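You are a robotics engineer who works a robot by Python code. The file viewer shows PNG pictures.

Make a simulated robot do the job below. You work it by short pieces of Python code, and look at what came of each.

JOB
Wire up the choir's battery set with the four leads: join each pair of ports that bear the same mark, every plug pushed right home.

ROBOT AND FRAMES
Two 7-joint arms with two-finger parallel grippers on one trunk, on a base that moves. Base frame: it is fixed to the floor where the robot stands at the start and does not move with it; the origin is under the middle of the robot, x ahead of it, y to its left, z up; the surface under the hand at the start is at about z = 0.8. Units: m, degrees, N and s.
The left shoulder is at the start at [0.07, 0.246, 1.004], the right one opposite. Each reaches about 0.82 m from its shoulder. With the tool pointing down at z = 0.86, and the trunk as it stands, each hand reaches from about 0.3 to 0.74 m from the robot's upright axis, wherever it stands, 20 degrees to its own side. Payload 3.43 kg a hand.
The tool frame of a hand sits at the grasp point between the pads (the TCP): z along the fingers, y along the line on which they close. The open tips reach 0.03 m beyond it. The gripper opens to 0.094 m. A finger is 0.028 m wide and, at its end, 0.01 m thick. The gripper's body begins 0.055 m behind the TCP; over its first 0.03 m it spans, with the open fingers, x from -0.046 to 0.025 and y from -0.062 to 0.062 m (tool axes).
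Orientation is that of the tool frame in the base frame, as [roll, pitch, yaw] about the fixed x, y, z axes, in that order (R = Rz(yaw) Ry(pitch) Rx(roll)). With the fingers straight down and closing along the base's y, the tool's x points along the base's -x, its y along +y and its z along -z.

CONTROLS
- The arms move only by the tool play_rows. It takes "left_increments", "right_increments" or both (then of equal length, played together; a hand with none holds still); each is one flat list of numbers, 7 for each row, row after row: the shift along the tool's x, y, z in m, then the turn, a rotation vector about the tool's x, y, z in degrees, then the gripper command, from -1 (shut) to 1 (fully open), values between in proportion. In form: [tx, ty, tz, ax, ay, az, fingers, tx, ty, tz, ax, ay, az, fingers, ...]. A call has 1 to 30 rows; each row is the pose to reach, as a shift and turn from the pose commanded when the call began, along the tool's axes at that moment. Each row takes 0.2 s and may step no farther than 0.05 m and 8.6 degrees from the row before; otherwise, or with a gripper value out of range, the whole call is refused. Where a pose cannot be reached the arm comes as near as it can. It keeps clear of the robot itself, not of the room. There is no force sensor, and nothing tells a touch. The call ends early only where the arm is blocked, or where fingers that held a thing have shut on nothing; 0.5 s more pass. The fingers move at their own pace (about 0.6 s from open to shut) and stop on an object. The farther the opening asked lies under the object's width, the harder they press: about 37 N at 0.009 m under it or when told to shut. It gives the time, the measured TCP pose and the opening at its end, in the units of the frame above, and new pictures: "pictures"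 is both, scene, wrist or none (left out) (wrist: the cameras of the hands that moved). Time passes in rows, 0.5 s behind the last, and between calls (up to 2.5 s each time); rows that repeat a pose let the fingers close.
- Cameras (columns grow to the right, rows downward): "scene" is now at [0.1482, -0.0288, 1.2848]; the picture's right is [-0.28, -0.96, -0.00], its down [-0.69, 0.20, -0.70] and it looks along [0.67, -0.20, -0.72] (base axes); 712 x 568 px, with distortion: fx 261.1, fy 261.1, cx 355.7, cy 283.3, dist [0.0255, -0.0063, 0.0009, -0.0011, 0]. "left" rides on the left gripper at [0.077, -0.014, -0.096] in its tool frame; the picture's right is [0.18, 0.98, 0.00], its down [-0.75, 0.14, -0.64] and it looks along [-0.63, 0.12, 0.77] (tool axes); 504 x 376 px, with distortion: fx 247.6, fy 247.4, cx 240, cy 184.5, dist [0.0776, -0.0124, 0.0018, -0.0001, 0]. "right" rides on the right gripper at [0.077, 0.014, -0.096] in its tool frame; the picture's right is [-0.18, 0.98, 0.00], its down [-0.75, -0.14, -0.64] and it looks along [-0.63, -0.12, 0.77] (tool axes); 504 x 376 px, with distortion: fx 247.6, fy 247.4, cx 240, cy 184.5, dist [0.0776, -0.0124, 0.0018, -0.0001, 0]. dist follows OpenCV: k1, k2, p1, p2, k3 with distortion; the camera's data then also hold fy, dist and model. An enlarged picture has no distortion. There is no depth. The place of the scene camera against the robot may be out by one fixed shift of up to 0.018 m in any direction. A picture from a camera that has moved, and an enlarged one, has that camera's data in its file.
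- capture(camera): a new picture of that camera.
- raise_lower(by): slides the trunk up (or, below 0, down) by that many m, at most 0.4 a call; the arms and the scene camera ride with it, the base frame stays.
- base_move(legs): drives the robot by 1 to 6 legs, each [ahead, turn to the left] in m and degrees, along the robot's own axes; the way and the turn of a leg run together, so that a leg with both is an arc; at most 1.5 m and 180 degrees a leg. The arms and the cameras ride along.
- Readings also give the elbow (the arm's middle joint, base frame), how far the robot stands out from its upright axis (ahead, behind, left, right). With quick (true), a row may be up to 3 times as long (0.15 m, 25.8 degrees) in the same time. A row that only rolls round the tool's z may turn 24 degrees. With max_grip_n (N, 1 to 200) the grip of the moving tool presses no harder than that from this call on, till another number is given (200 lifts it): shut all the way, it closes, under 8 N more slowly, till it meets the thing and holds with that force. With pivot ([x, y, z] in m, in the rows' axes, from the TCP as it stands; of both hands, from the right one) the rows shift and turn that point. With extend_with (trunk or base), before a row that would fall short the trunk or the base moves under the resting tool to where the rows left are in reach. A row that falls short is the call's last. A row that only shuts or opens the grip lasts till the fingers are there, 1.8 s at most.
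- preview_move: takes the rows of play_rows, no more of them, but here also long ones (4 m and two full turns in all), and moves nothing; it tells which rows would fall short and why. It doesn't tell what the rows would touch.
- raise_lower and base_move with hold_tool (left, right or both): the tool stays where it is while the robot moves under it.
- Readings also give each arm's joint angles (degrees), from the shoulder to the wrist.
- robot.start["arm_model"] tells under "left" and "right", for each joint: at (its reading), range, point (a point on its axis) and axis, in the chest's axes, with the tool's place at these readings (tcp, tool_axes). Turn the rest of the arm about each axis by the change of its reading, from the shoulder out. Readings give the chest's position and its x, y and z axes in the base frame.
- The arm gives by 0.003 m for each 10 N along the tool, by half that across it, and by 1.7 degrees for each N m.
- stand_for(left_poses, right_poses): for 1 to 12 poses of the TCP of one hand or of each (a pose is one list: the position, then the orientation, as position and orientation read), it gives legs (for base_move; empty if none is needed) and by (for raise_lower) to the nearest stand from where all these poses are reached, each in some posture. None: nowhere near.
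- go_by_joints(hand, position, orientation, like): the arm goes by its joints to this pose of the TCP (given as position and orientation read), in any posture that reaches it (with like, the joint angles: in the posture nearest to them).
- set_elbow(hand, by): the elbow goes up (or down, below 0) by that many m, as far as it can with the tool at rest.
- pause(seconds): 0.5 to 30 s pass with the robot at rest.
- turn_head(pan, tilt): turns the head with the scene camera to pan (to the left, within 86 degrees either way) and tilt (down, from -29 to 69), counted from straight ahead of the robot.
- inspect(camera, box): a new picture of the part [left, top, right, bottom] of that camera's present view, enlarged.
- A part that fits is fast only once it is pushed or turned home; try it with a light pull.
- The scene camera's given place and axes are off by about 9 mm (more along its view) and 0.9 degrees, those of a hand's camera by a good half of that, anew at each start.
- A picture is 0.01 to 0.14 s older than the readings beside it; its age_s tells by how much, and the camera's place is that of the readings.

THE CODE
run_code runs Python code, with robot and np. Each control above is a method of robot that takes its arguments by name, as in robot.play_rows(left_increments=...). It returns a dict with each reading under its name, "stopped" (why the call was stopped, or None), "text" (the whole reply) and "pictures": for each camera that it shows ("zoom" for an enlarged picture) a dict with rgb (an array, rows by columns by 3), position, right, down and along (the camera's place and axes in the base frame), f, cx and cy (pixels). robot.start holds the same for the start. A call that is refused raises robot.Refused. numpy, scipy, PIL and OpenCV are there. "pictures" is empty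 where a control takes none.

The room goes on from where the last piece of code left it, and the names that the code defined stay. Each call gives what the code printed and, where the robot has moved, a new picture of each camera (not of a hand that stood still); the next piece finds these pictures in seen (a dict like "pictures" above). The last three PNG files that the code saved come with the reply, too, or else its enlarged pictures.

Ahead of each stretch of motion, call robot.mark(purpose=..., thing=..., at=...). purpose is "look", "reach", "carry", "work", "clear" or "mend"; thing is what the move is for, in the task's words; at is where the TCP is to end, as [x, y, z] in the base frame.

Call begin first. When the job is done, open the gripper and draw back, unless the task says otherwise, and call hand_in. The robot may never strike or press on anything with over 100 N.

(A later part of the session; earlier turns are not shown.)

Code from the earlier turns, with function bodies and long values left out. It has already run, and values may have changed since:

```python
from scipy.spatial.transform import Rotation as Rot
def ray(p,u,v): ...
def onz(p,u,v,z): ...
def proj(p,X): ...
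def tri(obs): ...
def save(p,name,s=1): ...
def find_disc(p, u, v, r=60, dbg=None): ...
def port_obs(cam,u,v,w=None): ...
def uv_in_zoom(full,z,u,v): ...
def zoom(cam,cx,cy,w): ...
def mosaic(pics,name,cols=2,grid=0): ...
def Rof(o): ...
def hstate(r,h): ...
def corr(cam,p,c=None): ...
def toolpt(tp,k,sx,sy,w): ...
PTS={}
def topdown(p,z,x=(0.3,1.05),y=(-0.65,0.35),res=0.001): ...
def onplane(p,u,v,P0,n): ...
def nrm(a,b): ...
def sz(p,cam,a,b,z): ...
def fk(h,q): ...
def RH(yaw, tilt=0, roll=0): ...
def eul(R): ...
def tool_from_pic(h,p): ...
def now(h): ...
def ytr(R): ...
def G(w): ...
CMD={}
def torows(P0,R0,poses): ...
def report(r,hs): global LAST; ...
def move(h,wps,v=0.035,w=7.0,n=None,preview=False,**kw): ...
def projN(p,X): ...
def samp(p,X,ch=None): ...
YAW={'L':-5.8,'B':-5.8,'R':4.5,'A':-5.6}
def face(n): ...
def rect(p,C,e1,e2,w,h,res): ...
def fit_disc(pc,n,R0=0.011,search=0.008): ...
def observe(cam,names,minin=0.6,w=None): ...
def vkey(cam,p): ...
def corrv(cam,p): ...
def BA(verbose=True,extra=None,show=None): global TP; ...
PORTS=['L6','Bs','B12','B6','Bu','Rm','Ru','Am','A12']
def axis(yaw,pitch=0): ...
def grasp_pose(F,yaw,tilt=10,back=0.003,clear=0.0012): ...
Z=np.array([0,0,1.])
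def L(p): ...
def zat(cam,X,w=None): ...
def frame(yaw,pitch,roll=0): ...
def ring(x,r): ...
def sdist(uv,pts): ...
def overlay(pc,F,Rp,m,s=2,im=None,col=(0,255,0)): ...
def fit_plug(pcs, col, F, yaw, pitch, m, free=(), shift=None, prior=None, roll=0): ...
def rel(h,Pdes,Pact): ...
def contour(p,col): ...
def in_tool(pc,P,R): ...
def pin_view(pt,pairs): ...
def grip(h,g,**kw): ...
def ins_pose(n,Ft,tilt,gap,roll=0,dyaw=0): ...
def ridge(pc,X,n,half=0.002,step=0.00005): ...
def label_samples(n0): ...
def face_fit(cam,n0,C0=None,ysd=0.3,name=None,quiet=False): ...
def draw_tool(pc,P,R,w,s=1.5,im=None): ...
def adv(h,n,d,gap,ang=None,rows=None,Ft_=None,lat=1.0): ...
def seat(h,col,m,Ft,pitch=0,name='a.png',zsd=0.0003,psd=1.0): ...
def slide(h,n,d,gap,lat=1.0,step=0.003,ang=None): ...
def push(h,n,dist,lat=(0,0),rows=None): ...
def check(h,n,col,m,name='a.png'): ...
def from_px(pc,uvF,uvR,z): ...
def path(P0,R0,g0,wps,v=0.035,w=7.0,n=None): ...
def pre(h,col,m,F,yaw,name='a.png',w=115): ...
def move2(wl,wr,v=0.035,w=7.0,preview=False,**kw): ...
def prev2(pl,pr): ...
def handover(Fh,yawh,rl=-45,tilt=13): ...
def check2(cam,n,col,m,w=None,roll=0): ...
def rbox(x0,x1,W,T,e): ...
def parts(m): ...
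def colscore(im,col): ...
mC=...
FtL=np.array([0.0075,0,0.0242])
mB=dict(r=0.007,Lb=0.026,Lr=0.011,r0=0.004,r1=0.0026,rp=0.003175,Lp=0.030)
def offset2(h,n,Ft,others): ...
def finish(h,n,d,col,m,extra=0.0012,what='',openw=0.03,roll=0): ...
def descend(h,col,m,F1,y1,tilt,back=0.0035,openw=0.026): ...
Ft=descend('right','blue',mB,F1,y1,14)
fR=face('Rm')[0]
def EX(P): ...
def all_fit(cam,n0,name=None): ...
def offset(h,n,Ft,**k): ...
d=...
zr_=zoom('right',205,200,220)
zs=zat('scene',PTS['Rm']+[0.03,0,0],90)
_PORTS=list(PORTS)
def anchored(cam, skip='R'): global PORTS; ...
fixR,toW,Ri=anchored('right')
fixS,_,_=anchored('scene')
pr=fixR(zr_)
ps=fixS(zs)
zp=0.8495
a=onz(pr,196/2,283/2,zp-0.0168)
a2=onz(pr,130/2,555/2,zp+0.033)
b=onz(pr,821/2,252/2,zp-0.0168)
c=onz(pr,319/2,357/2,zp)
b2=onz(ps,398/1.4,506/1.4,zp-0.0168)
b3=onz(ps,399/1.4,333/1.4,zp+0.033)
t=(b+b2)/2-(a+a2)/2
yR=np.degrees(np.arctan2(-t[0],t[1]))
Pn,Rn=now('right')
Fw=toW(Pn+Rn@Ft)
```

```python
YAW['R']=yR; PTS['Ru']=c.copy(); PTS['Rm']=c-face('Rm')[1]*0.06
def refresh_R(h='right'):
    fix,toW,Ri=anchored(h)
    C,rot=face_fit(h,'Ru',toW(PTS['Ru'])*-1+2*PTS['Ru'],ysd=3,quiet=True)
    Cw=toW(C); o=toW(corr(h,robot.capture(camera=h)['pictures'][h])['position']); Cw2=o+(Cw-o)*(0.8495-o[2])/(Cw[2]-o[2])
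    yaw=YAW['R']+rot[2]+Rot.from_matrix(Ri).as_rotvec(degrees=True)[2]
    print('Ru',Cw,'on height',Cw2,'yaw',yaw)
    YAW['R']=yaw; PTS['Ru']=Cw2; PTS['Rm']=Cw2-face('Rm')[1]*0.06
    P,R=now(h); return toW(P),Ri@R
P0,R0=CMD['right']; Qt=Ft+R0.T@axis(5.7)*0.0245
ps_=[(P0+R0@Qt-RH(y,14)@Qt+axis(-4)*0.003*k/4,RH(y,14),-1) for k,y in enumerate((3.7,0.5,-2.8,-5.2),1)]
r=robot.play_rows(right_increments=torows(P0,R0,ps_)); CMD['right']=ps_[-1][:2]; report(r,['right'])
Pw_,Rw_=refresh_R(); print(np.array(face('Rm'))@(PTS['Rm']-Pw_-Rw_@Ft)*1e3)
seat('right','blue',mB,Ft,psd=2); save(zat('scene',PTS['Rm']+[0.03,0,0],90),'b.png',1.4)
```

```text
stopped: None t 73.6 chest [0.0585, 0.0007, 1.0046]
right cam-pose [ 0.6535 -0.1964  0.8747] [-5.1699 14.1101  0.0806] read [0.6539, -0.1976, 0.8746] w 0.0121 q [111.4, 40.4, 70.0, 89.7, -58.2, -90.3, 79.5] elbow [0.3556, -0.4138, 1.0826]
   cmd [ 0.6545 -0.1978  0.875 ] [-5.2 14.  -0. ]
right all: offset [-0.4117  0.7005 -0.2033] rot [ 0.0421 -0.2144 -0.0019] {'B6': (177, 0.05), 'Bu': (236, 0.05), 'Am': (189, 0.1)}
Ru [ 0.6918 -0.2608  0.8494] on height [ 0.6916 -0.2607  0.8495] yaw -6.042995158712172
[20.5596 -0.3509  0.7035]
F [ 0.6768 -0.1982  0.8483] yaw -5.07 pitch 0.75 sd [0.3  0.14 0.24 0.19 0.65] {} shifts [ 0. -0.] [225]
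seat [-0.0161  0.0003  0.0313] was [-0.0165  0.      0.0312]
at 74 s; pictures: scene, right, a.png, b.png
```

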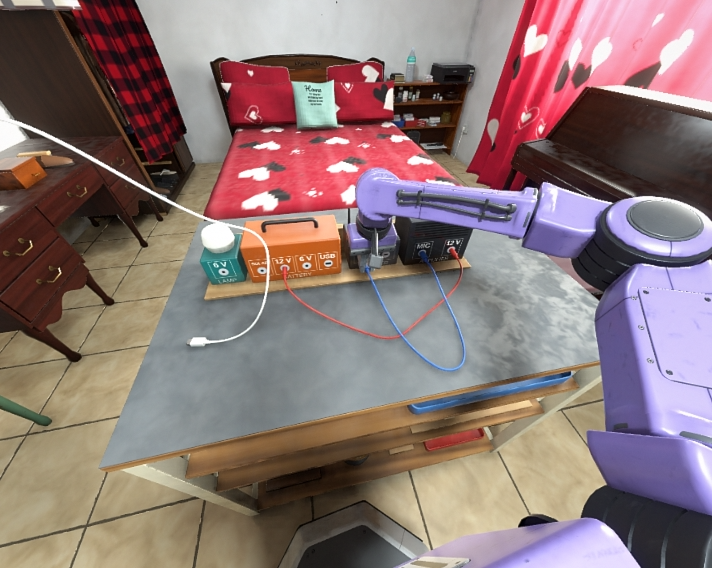

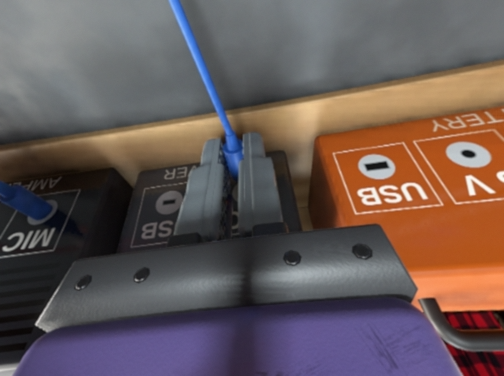

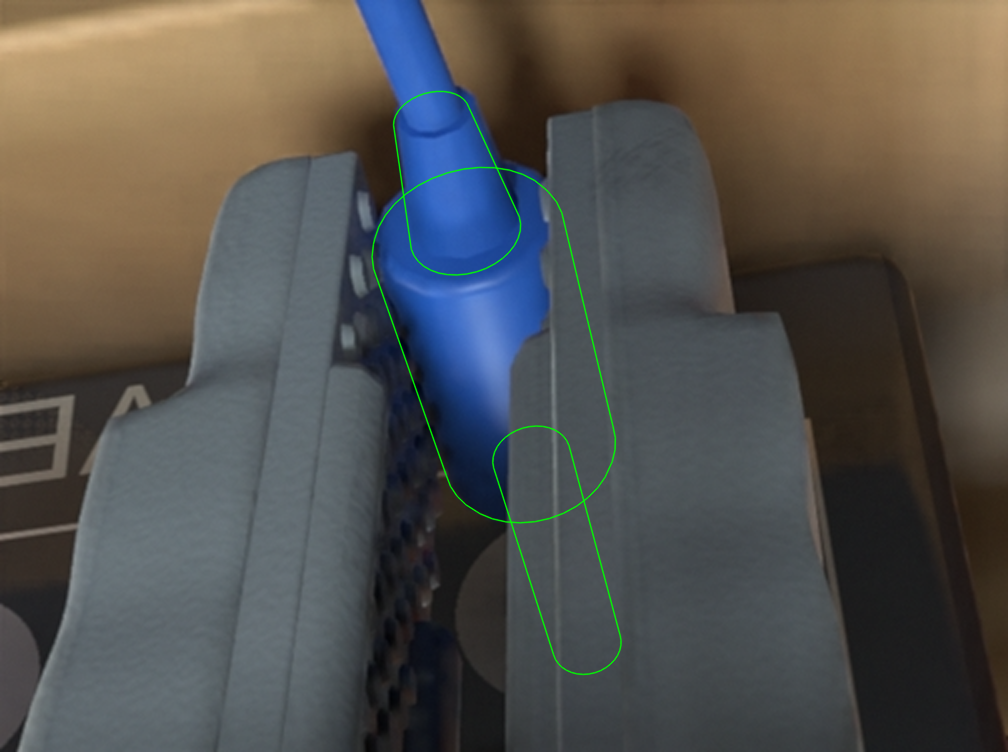

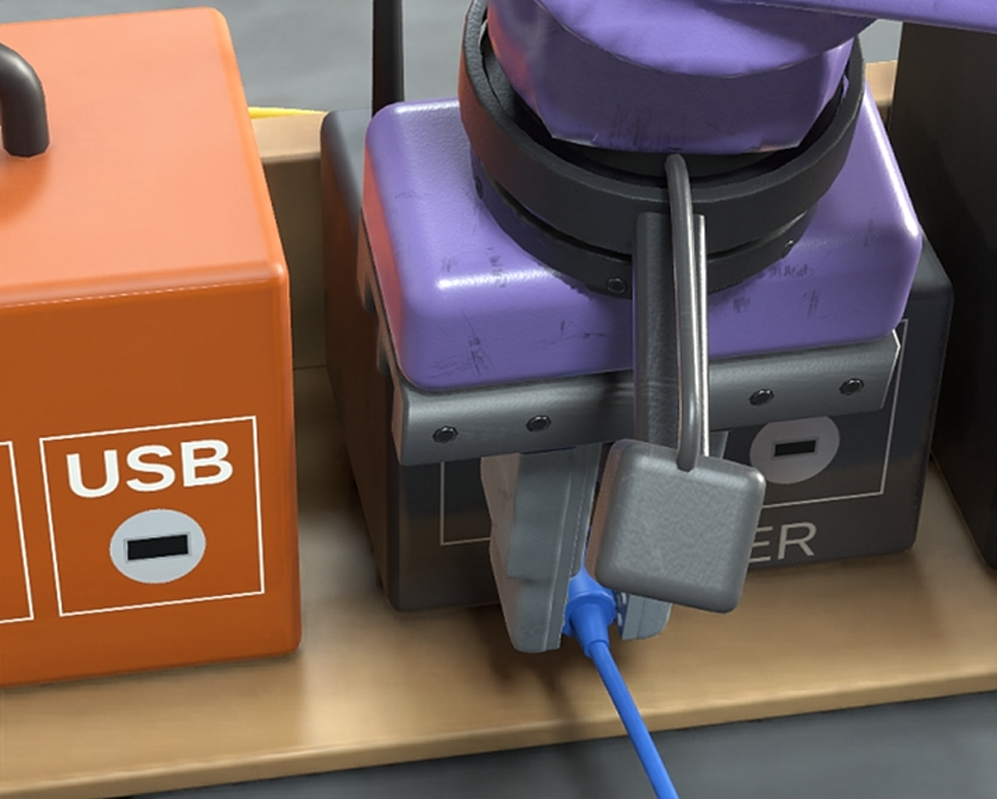

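```python
YAW['R']=-6.1; fR=face('Rm')[0]; Ft=np.array([-0.0161,0.0002,0.0313])
d=PTS['Rm']-Pw_-Rw_@Ft
robot.mark(purpose='work',thing='push blue plug home in receiver MIC',at=L(CMD['right'][0]+d))
r=slide('right','Rm',d,0.011,lat=0.5,ang=(-6.0,14,0))
Pw_,Rw_=refresh_R(); dd=np.array(face('Rm'))@(PTS['Rm']-Pw_-Rw_@Ft); print(dd*1e3)
if dd[0]<0.015:
    YAW['R']=-6.1
    r=push('right','Rm',0.012,rows=4)
    Pw_,Rw_=refresh_R(); dd=np.array(face('Rm'))@(PTS['Rm']-Pw_-Rw_@Ft); print(dd*1e3)
seat('right','blue',mB,Ft,psd=2)
```

```text
stopped: None t 75.1 chest [0.0568, 0.0011, 1.0052]
right cam-pose [ 0.6616 -0.1975  0.8767] [-6.181  13.782   0.1015] read [0.6621, -0.1987, 0.8749] w 0.0121 q [111.1, 38.8, 69.7, 86.8, -57.4, -90.4, 79.0] elbow [0.3586, -0.4052, 1.083]
   cmd [ 0.6645 -0.1984  0.8755] [-6. 14.  0.]
right all: offset [-0.0584 -0.1087  1.1606] rot [-0.0189 -0.1581  0.0357] {'B6': (163, 0.05), 'Bu': (236, 0.05), 'Am': (177, 0.09)}
Ru [ 0.6919 -0.2611  0.8494] on height [ 0.6918 -0.2611  0.8495] yaw -6.4406845161181865
[14.1098  0.2252  0.4924]
stopped: None t 76.3 chest [0.0564, 0.0013, 1.0051]
right cam-pose [ 0.6718 -0.1992  0.8771] [-6.0547 13.445   0.0703] read [0.6728, -0.1993, 0.8759] w 0.012 q [110.5, 37.2, 69.8, 83.2, -56.3, -90.5, 76.9] elbow [0.3656, -0.4024, 1.0811]
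   cmd [ 0.6764 -0.1997  0.8755] [-6. 14.  0.]
right all: offset [-0.2614 -0.5827  0.5035] rot [-0.1175 -0.1731  0.0646] {'B6': (138, 0.06), 'Bu': (236, 0.06), 'Am': (147, 0.08)}
Ru [ 0.6919 -0.2612  0.8494] on height [ 0.6918 -0.2611  0.8495] yaw -6.313241274088472
[ 3.674   0.2629 -0.1822]
F [ 0.695  -0.2015  0.8504] yaw -5.95 pitch 0.33 sd [0.31 0.14 0.25 0.2  0.72] {} shifts [ 0. -0.] [224]
seat [-0.0164  0.0002  0.0313] was [-0.0161  0.0002  0.0313]
at 76 s; pictures: scene, right, a.png
```

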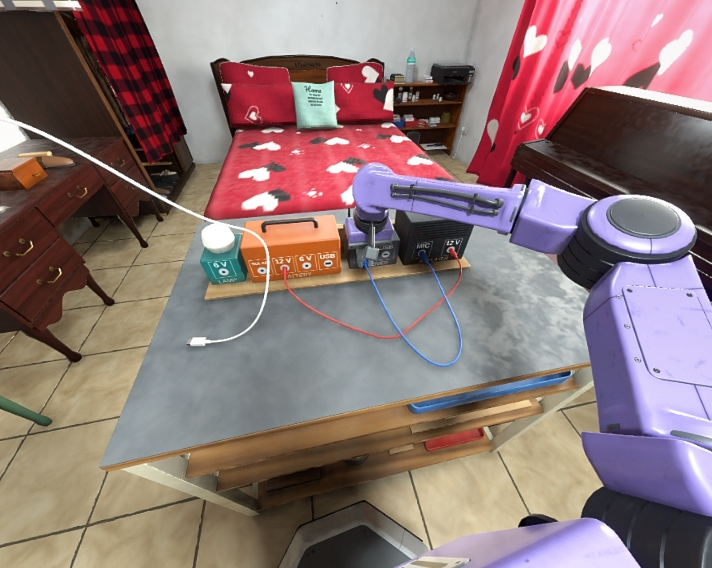

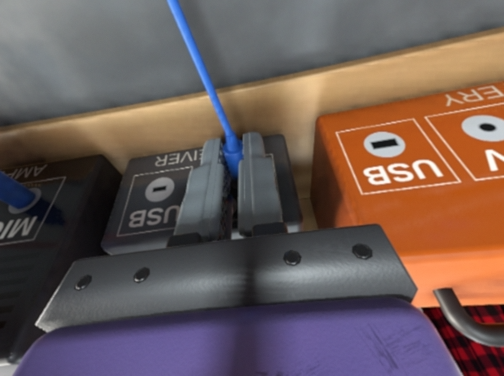

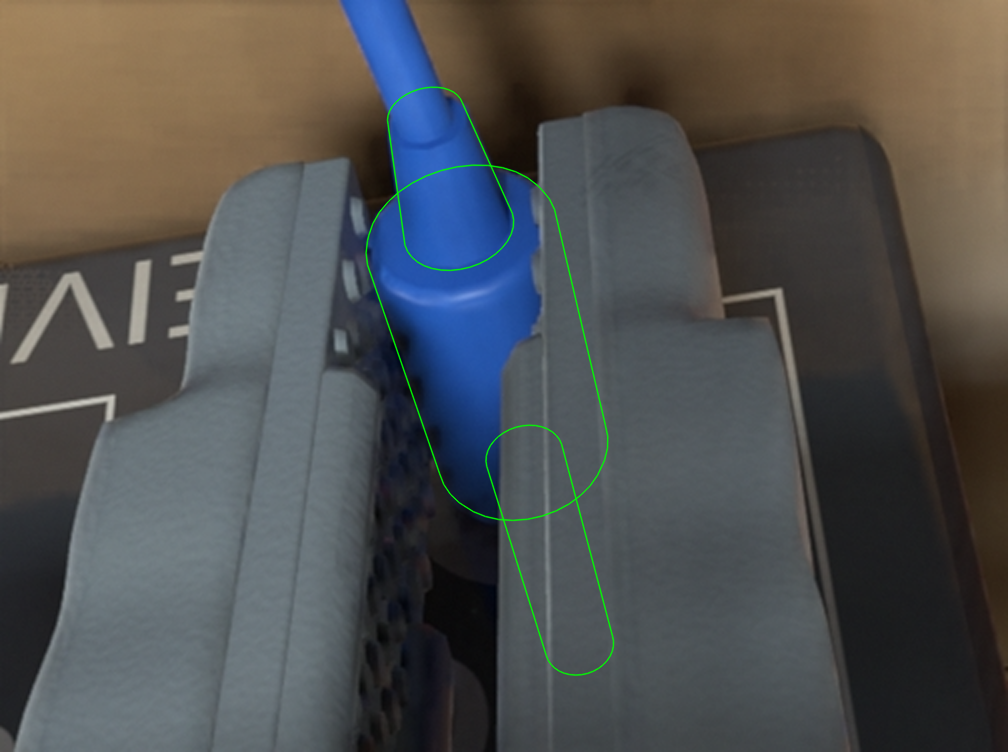

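```python
YAW['R']=-6.1; PTS['Rm']=PTS['Ru']-face('Rm')[1]*0.06
r=push('right','Rm',0.0062,rows=3)
d,Cw=offset('right','Rm',Ft)
seat('right','blue',mB,Ft,psd=2)
```

```text
stopped: None t 77.2 chest [0.0551, -0.0002, 1.0057]
right cam-pose [ 0.6752 -0.1987  0.8767] [-6.1082 12.952   0.0722] read [0.674, -0.1998, 0.8757] w 0.012 q [110.1, 36.3, 69.7, 81.4, -55.5, -90.8, 76.0] elbow [0.3664, -0.3978, 1.0824]
   cmd [ 0.6826 -0.2004  0.8755] [-6. 14.  0.]
right all: offset [ 0.1717  0.1469 -0.0265] rot [-0.0689 -0.0429  0.0438] {'B6': (133, 0.06), 'Bu': (236, 0.06), 'Rm': (21, 0.1), 'Ru': (194, 0.07), 'Am': (144, 0.08)}
port - plug front: fwd 0.63 right 0.31 up -0.39 mm hand [-6.1615 12.8707  0.1319] face yaw -6.10
F [ 0.6983 -0.201   0.8499] yaw -5.91 pitch 0.40 sd [0.31 0.14 0.25 0.19 0.74] {} shifts [ 0.0001 -0.    ] [229]
seat [-0.0166  0.0002  0.0314] was [-0.0161  0.0002  0.0313]
at 77 s; pictures: scene, a.png
```

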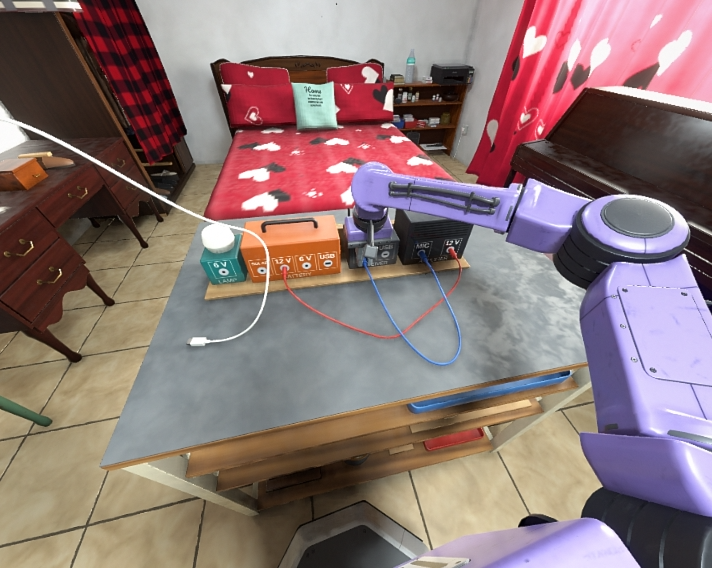

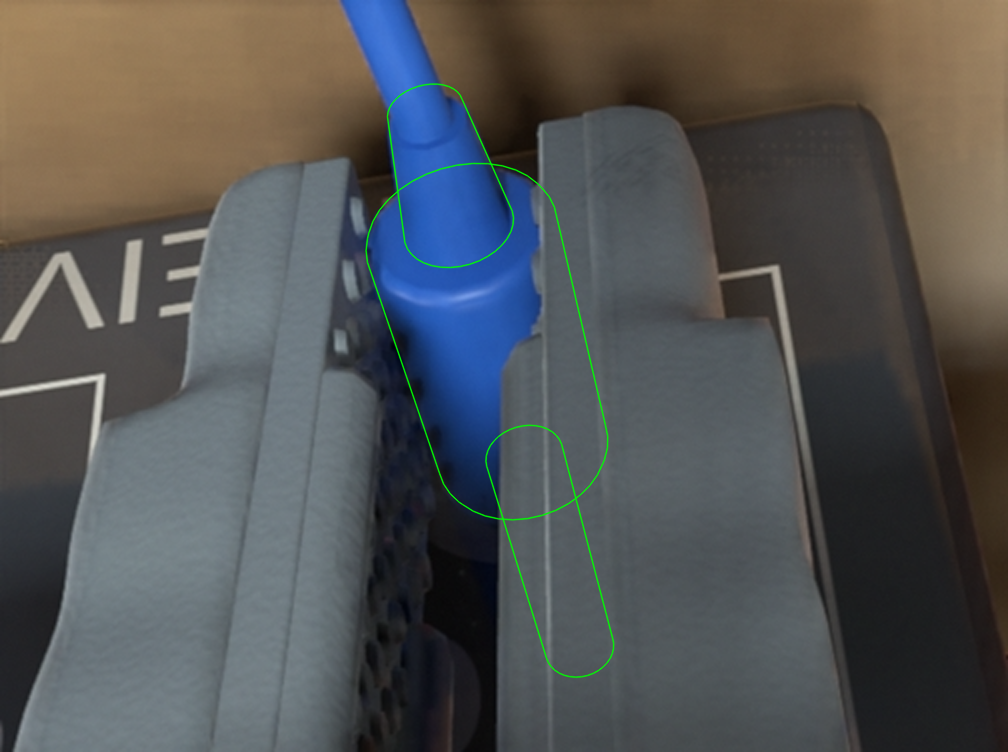

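```python
d=finish('right','Rm',d,'blue',mB,extra=0.001,what='blue plug in receiver MIC')
Pw_,Rw_=refresh_R(); dd=np.array(face('Rm'))@(PTS['Rm']-Pw_-Rw_@Ft); print(dd*1e3)
save(zat('scene',PTS['Rm'],60),'b.png')
```

```text
stopped: None t 78.1 chest [0.0548, -0.0002, 1.0057]
right cam-pose [ 0.6751 -0.1994  0.8763] [-6.1097 12.8237  0.0177] read [0.6741, -0.1998, 0.8759] w 0.012 q [110.1, 36.1, 69.7, 81.1, -55.2, -91.0, 75.9] elbow [0.3668, -0.3937, 1.0818]
   cmd [ 0.6835 -0.2005  0.8755] [-6. 14.  0.]
right all: offset [-0.0489 -0.5164 -0.4838] rot [-0.1197 -0.0636  0.0757] {'B6': (133, 0.06), 'Bu': (236, 0.06), 'Rm': (23, 0.11), 'Ru': (194, 0.07), 'Am': (144, 0.08)}
port - plug front: fwd 0.59 right 0.32 up -0.36 mm hand [-6.1855 12.7476  0.1299] face yaw -6.10
stopped: None t 79.1 chest [0.0593, -0.0005, 1.0043]
right cam-pose [ 0.6738 -0.1986  0.8763] [-6.1205 14.179   0.0746] read [0.6741, -0.2, 0.8761] w 0.012 q [110.4, 37.7, 70.4, 83.9, -57.5, -90.5, 77.6] elbow [0.3623, -0.4013, 1.0804]
   cmd [ 0.6731 -0.1994  0.8755] [-6. 14.  0.]
right all: offset [-0.5747  0.187   0.0553] rot [-0.046  -0.101   0.1108] {'B6': (132, 0.07), 'Bu': (236, 0.06), 'Rm': (17, 0.12), 'Ru': (194, 0.07), 'Am': (146, 0.08)}
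port - plug front: fwd 0.66 right 0.33 up -0.37 mm hand [-6.2315 14.0815  0.1091] face yaw -6.10
stopped: None t 79.7 chest [0.0589, -0.0006, 1.0042]
right cam-pose [ 0.674  -0.1996  0.875 ] [-6.1148 13.7642  0.0817] read [0.6724, -0.1996, 0.8744] w 0.03 q [110.3, 37.6, 70.4, 83.7, -57.0, -90.7, 77.4] elbow [0.3623, -0.4013, 1.0804]
   cmd [ 0.6731 -0.1994  0.8755] [-6. 14.  0.]
F [ 0.6996 -0.2022  0.8495] yaw -5.96 pitch 2.65 sd [0.29 0.05 0.1  0.17 0.84] {} shifts [ 0.0003 -0.0004] [274]
   right Rm gap -0.69 right 0.03 up 0.05
right all: offset [ 0.513  -0.592  -0.1148] rot [-0.1488 -0.0855  0.1202] {'B6': (132, 0.06), 'Bu': (236, 0.05), 'Am': (146, 0.08)}
Ru [ 0.6918 -0.2612  0.8494] on height [ 0.6917 -0.2612  0.8495] yaw -6.146029184407352
[1.8436 0.0561 1.1868]
at 80 s; pictures: scene, right, left, a.png, b.png
```

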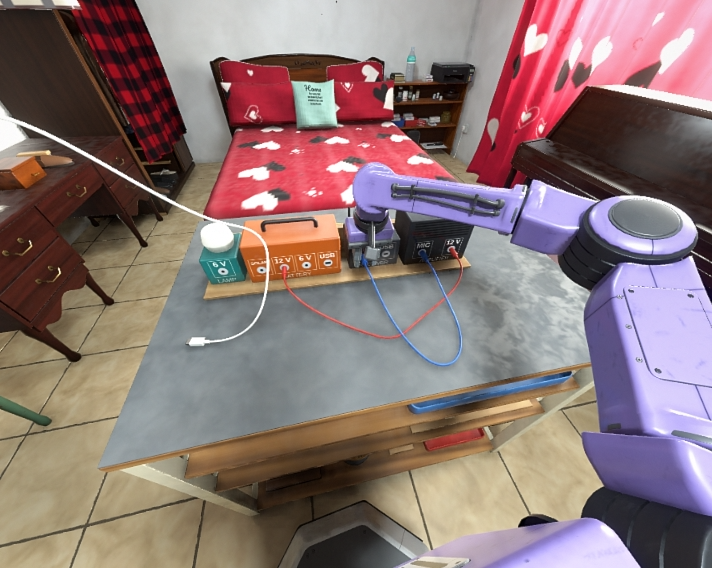

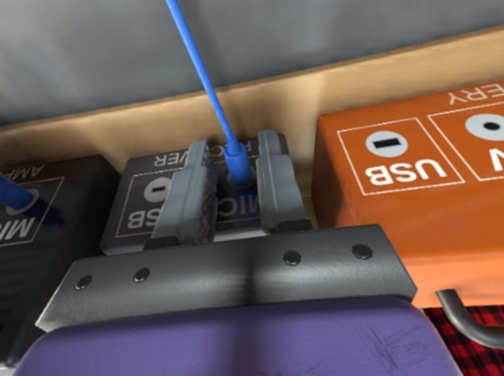

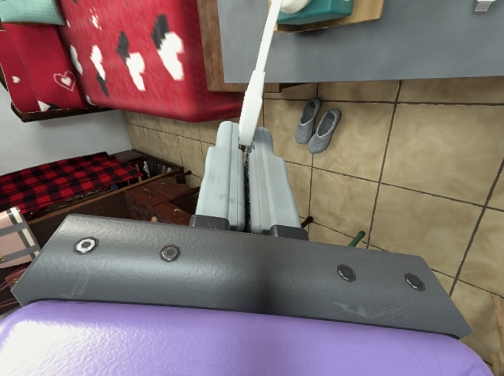

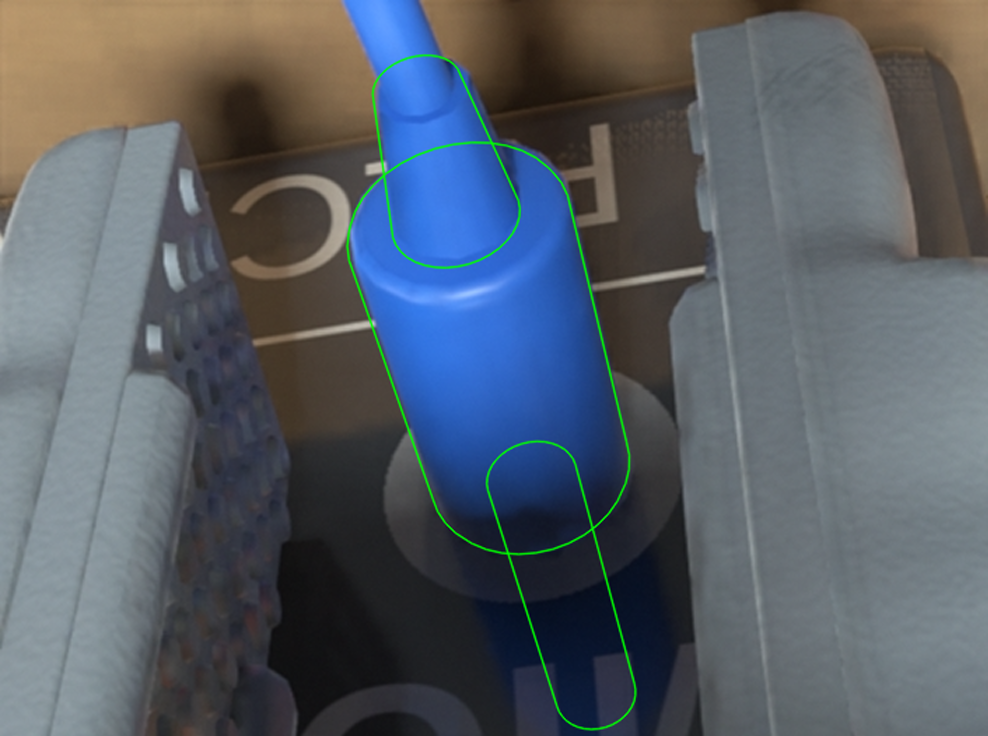

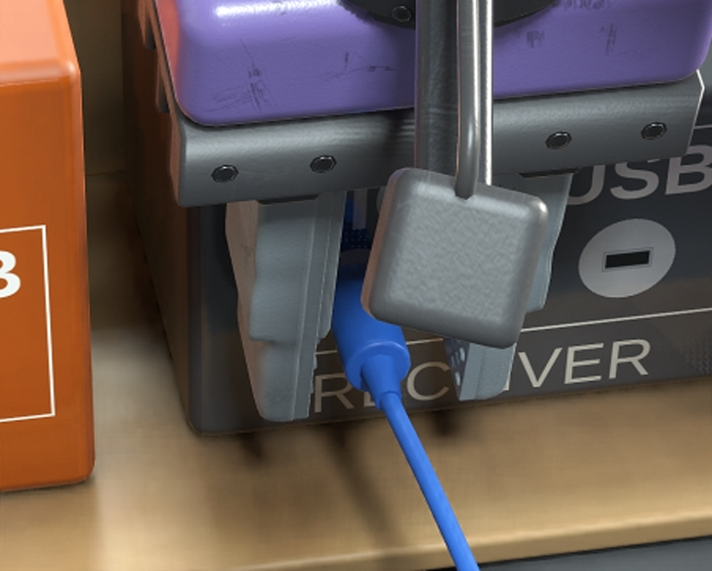

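```python
YAW['R']=-6.1
Fh=np.array([0.56,0.02,0.97]); yh=10
RL=RH(yh,0,-45); RR=RH(yh,13,45); ah=axis(yh); dn=RH(yh,0,45)[:,2]
PL=Fh-RL@FtL
PR=Fh-ah*0.0088+dn*0.003-RR@np.array([-0.0138,0,0.03]); FtR=RR.T@(Fh-PR); print(FtR)
P0=CMD['right'][0]
WL=[(np.array([0.58,0.13,1.08]),(35,0,-45),-1),(PL,(yh,0,-45),-1)]
WR=[(P0-fR*0.01+0.027*Z,(-6,14,0),G(0.03)),(np.array([0.58,-0.16,0.98]),(2,13,20),G(0.03)),(PR-dn*0.028-ah*0.008,(yh,13,45),G(0.03))]
move2(WL,WR,preview=True)
robot.mark(purpose='reach',thing='small USB plug held by the left hand',at=L(PR))
r=move2(WL,WR)
Pl,Rl=now('left'); Pr,Rr=now('right'); Fw=Pl+Rl@FtL; Rp=Rl@np.diag([-1.,1,-1])@frame(0,0,90)
z=zat('right',Fw-ah*0.012,130); save(overlay(corr('right',z),Fw,Rp,mC),'a.png')
zl=zat('left',Fw-ah*0.012,170); save(overlay(corr('left',zl),Fw,Rp,mC),'b.png')
```

```text
[-0.023   0.      0.0291]
12 rows; every row is in reach
stopped: None t 82.7 chest [0.0589, -0.0005, 1.0046]
left cam-pose [0.5664 0.039  0.9873] [  9.6926   0.1676 -45.0573] read [0.5648, 0.0387, 0.9871] w 0.0069 q [126.6, 42.8, 65.0, 102.9, -23.8, -55.0, 66.5] elbow [0.3221, 0.4237, 1.1294]
   cmd [0.5644 0.0382 0.9871] [ 10.   0. -45.]
right cam-pose [ 0.5309 -0.0211  1.006 ] [ 9.9073 12.931  44.8301] read [0.529, -0.019, 1.0066] w 0.03 q [110.4, 46.8, 88.7, 108.5, -38.0, -64.2, 71.5] elbow [0.3355, -0.4356, 1.0801]
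   cmd [ 0.5298 -0.022   1.0062] [10. 13. 45.]
at 83 s; pictures: scene, right, left, a.png, b.png
```

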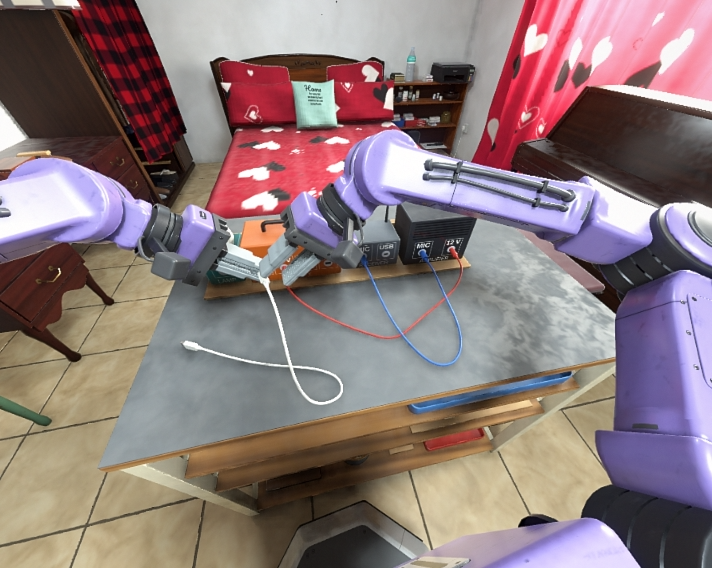

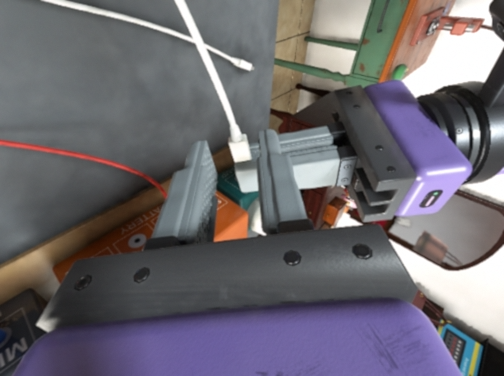

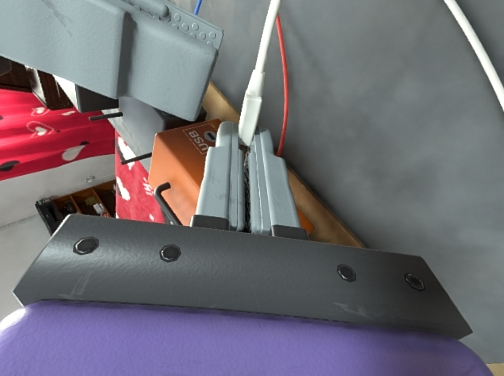

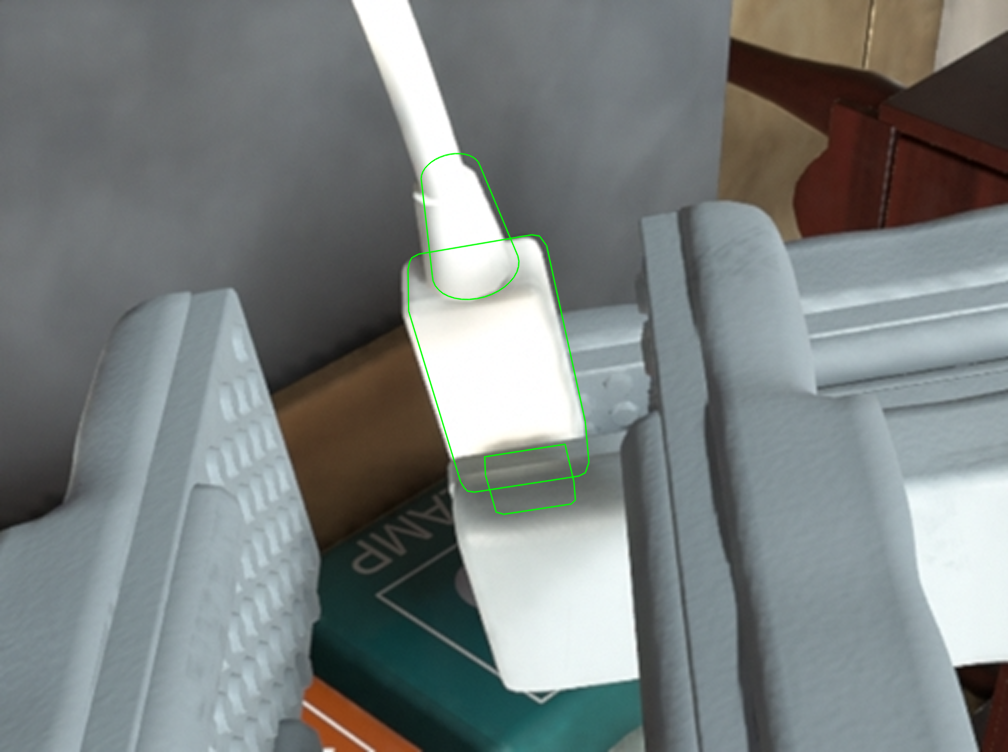

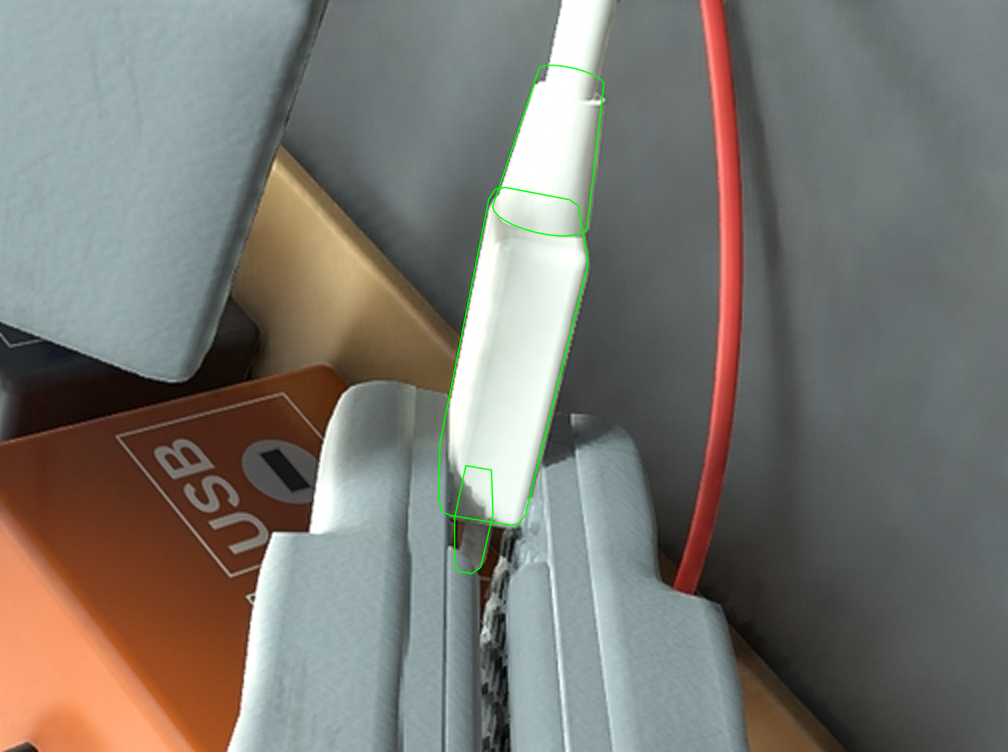

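```python
Fw2=Fw-Rr[:,1]*0.0004
Pd=rel('right',Fw2-Rr@FtR,Pr)
r=move('right',[(Pd-ah*0.005-dn*0.004,(yh,13,45),G(0.026)),(Pd,(yh,13,45),G(0.024))],v=0.012)
Pl,Rl=now('left'); Pr,Rr=now('right'); Fw=Pl+Rl@FtL; Rp=Rl@np.diag([-1.,1,-1])@frame(0,0,90)
print(Rr.T@(Fw-Pr),Rr.T@Rp)
z=zat('right',Fw-ah*0.012,130); save(overlay(corr('right',z),Fw,Rp,mC),'a.png')
zl=zat('left',Fw-ah*0.012,200); save(draw_tool(corr('left',zl),Pr,Rr,r['right_width'],s=2,im=overlay(corr('left',zl),Fw,Rp,mC)),'b.png')
save(zat('scene',Fw,70),'c.png')
```

```text
stopped: None t 84.7 chest [0.0589, -0.0006, 1.0046]
right cam-pose [ 0.5357 -0.0013  0.9864] [ 9.9267 12.8507 44.9092] read [0.5352, -0.001, 0.9851] w 0.0241 q [109.0, 43.4, 86.8, 107.3, -41.3, -60.4, 70.9] elbow [0.3488, -0.4229, 1.0792]
   cmd [ 0.5352 -0.0014  0.9864] [10. 13. 45.]
[-0.0236  0.001   0.0299] [[-0.9755  0.0004 -0.2198]
 [ 0.0007  1.     -0.001 ]
 [ 0.2198 -0.0011 -0.9755]]
at 85 s; pictures: scene, right, a.png, b.png, c.png
```

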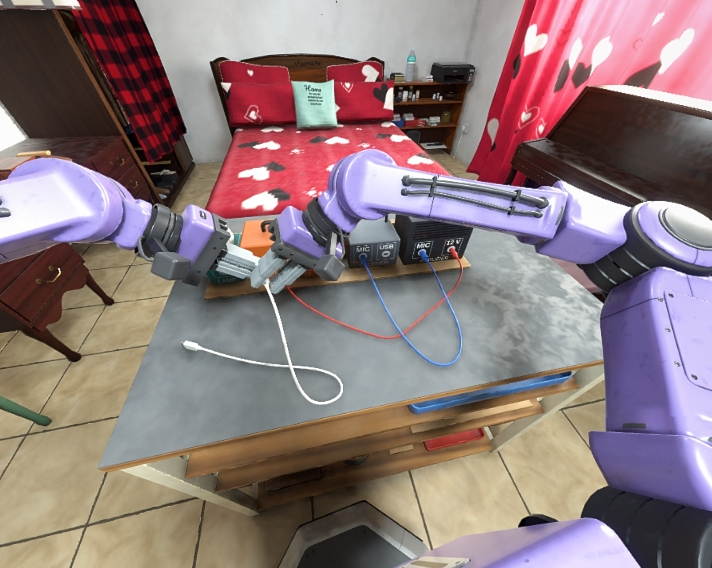

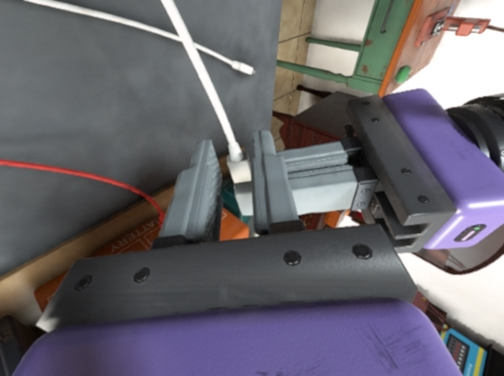

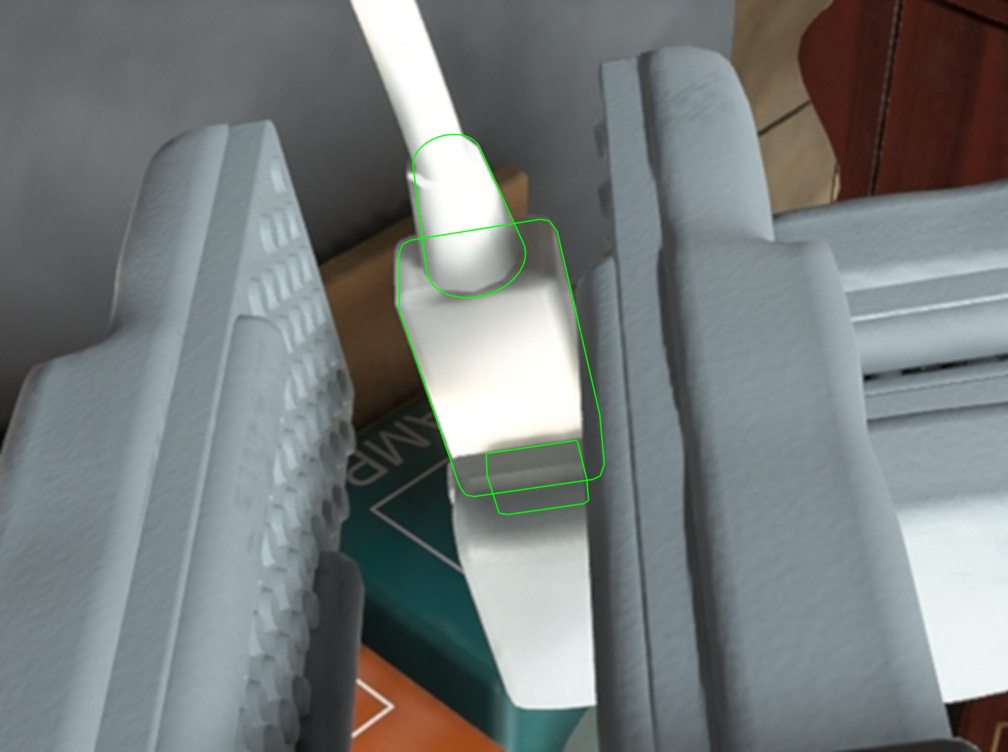

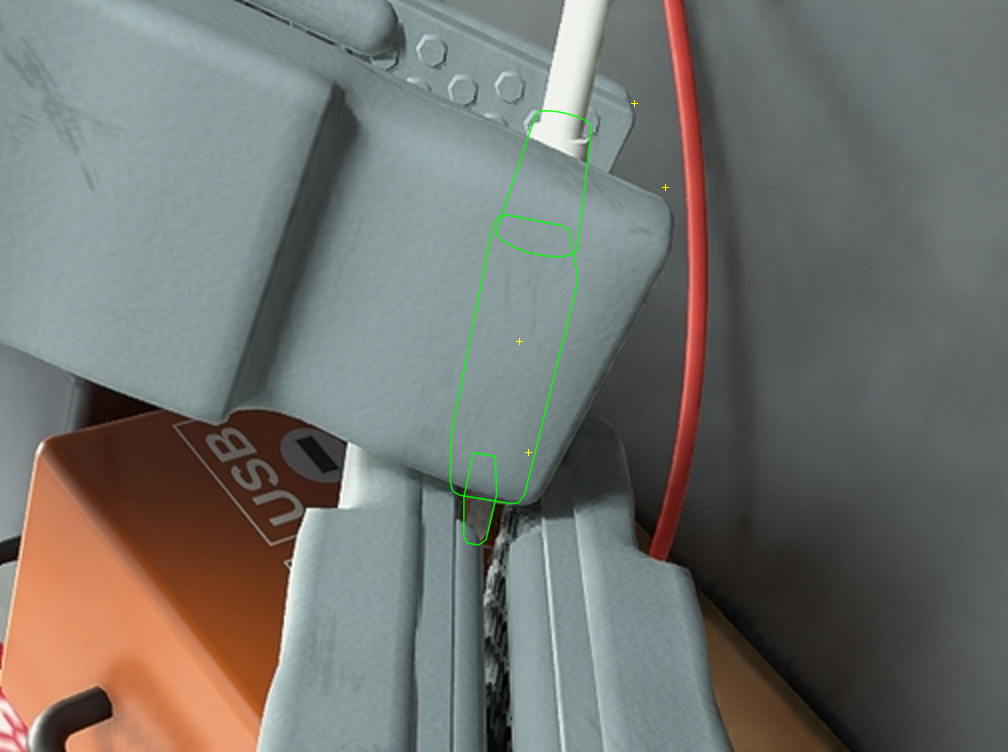

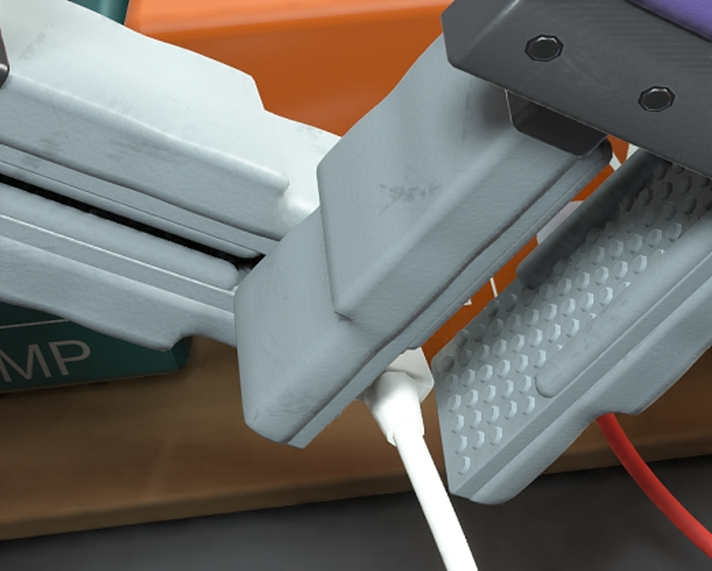

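```python
r=grip('right',-1)
if r['right_width']>0.009:
    r=grip('left',G(0.03))
Pl,Rl=now('left'); Pr,Rr=now('right'); Ft=np.array([-0.0236,0.0,0.0299]); At=RH(0,12.7).T
Fw=Pr+Rr@Ft; Rp=Rr@At
z=zat('right',Fw-ah*0.012,130); save(overlay(corr('right',z),Fw,Rp,mC),'a.png')
zl=zat('left',Fw-ah*0.012,150); save(draw_tool(corr('left',zl),Pr,Rr,0.012,s=2,im=overlay(corr('left',zl),Fw,Rp,mC)),'b.png')
```

```text
stopped: None t 85.2 chest [0.059, -0.0006, 1.0046]
right cam-pose [0.5365 0.0007 0.9871] [10.1523 12.9831 44.8903] read [0.5353, -0.0006, 0.9852] w 0.012 q [109.0, 43.4, 86.9, 107.3, -41.3, -60.3, 70.7] elbow [0.3488, -0.4229, 1.0792]
   cmd [ 0.5352 -0.0014  0.9864] [10. 13. 45.]
stopped: None t 85.8 chest [0.0589, -0.0005, 1.0046]
left cam-pose [0.566  0.0396 0.9861] [  9.6672   0.2241 -45.1081] read [0.5647, 0.039, 0.9862] w 0.0301 q [126.7, 43.0, 64.9, 103.1, -23.8, -55.0, 66.5] elbow [0.3195, 0.4213, 1.1315]
   cmd [0.5644 0.0382 0.9871] [ 10.   0. -45.]
at 86 s; pictures: scene, right, left, a.png, b.png
```

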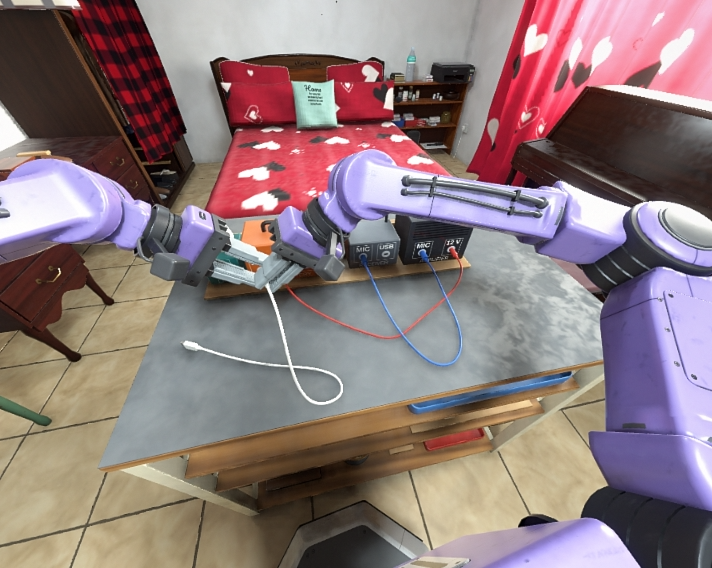

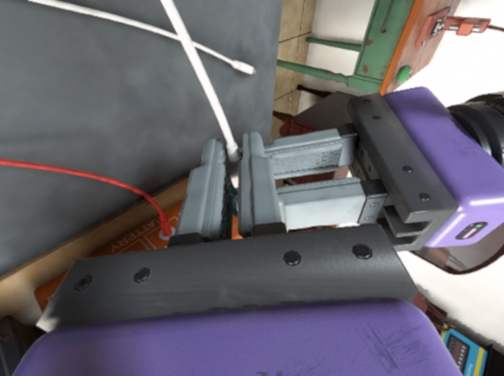

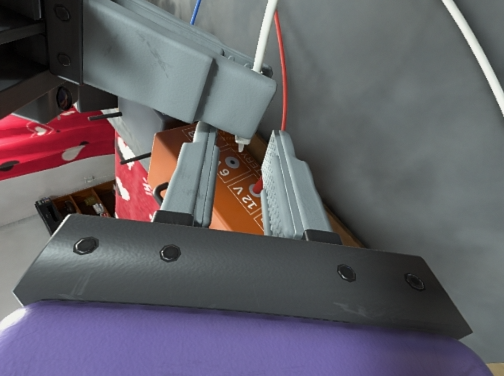

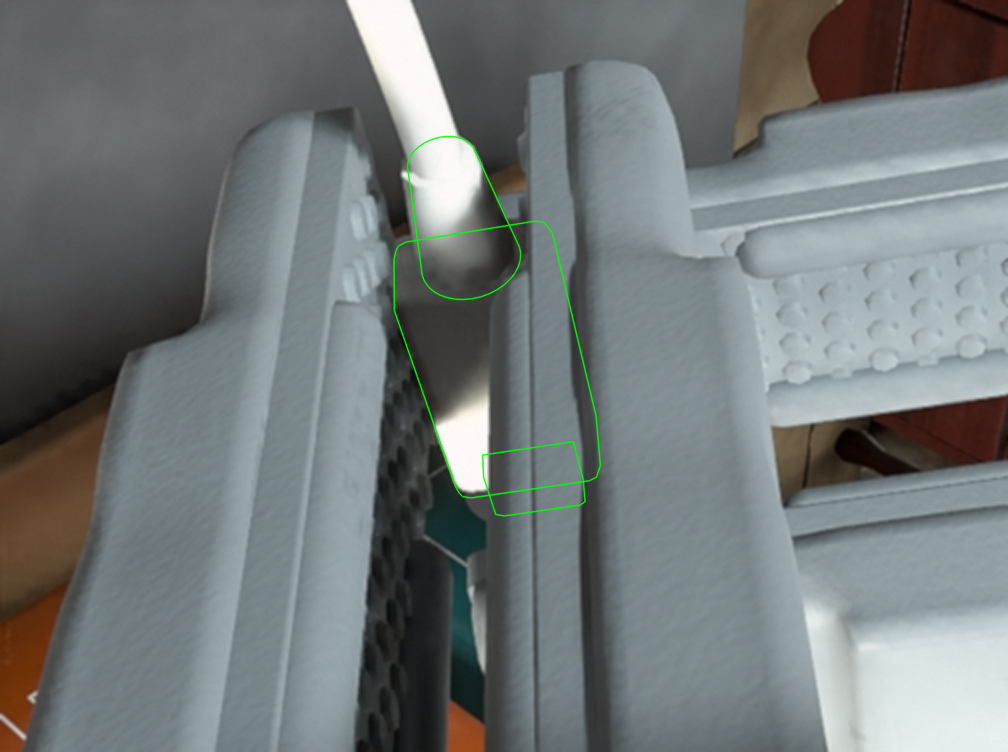

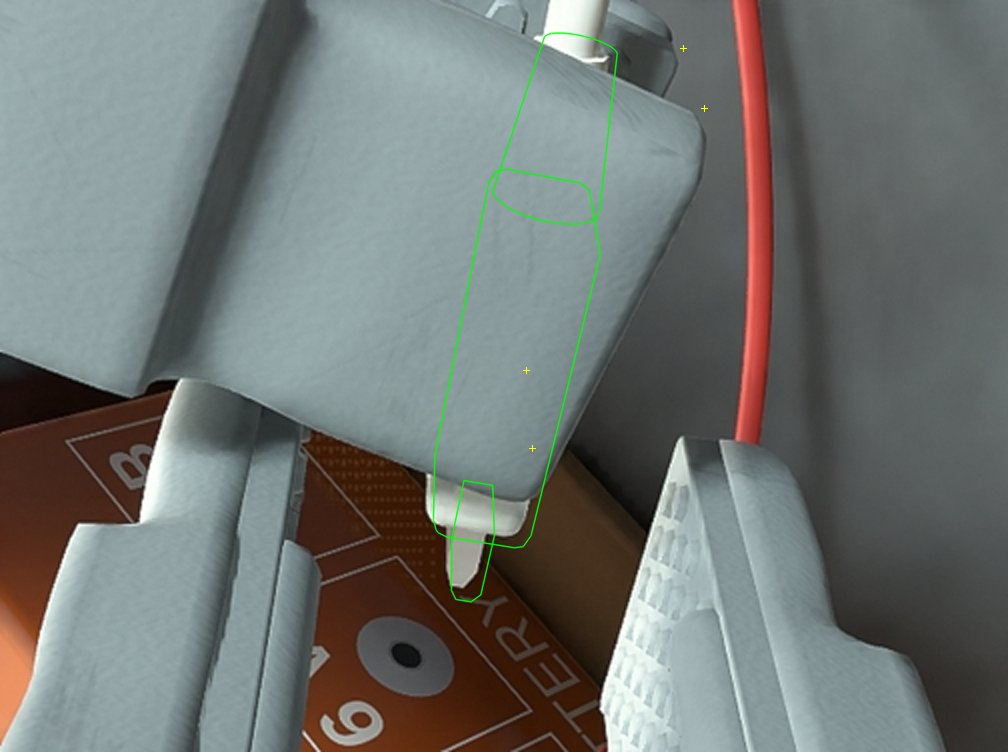

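```python
Ft=np.array([-0.0232,0.0,0.0298]); fR=face('Ru')[0]
Pp=ins_pose('Ru',Ft,13,0.0115)+[0.0005,0,0]
WL=[(CMD['left'][0]-RL[:,2]*0.04,(yh,0,-45),G(0.03)),(np.array([0.55,0.21,1.02]),(45,0,0),G(0.03))]
WR=[(CMD['right'][0]+RL[:,2]*0.012-ah*0.003,(yh,13,45),-1),(np.array([0.58,-0.13,0.97]),(0,13,15),-1),(Pp-fR*0.03+0.02*Z,(-6,13,0),-1),(Pp,(-6.0,13,0),-1)]
robot.mark(purpose='carry',thing='small USB plug to receiver USB',at=L(Pp))
r=move2(WL,WR)
d,Cw=offset('right','Ru',Ft)
def show_seat(h,m,tilt,name='a.png'):
    P,R=now(h); F=P+R@Ft; Rp=R@RH(0,tilt).T; z=zat(h,F-Rp[:,0]*0.012,130); save(overlay(corr(h,z),F,Rp,m),name)
show_seat('right',mC,12.7); save(zoom('scene',260,350,180),'b.png')
```

```text
stopped: None t 89.6 chest [0.0587, 0.0, 1.0043]
left cam-pose [0.55   0.2107 1.0184] [45.1516 -0.1395  0.1085] read [0.5499, 0.2097, 1.0193] w 0.0301 q [150.8, 34.7, 42.7, 94.0, -11.7, -103.6, 114.2] elbow [0.2679, 0.3956, 1.2122]
   cmd [0.55 0.21 1.02] [45. -0. -0.]
right cam-pose [ 0.6506 -0.2576  0.8741] [-6.1959 13.1061  0.0603] read [0.6509, -0.2581, 0.8715] w 0.0119 q [113.3, 47.8, 67.2, 90.7, -57.3, -90.4, 73.7] elbow [0.3324, -0.4414, 1.0788]
   cmd [ 0.6516 -0.2568  0.8733] [-6. 13.  0.]
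right all: offset [0.3122 0.1769 1.7317] rot [-0.1008 -0.2335  0.0747] {'Bu': (127, 0.06), 'Rm': (202, 0.06), 'Ru': (55, 0.05), 'Am': (202, 0.1), 'A12': (147, 0.11)}
port - plug front: fwd 12.11 right -0.93 up 0.96 mm hand [-6.273  12.8413  0.1476] face yaw -6.10
at 90 s; pictures: scene, right, left, a.png, b.png
```

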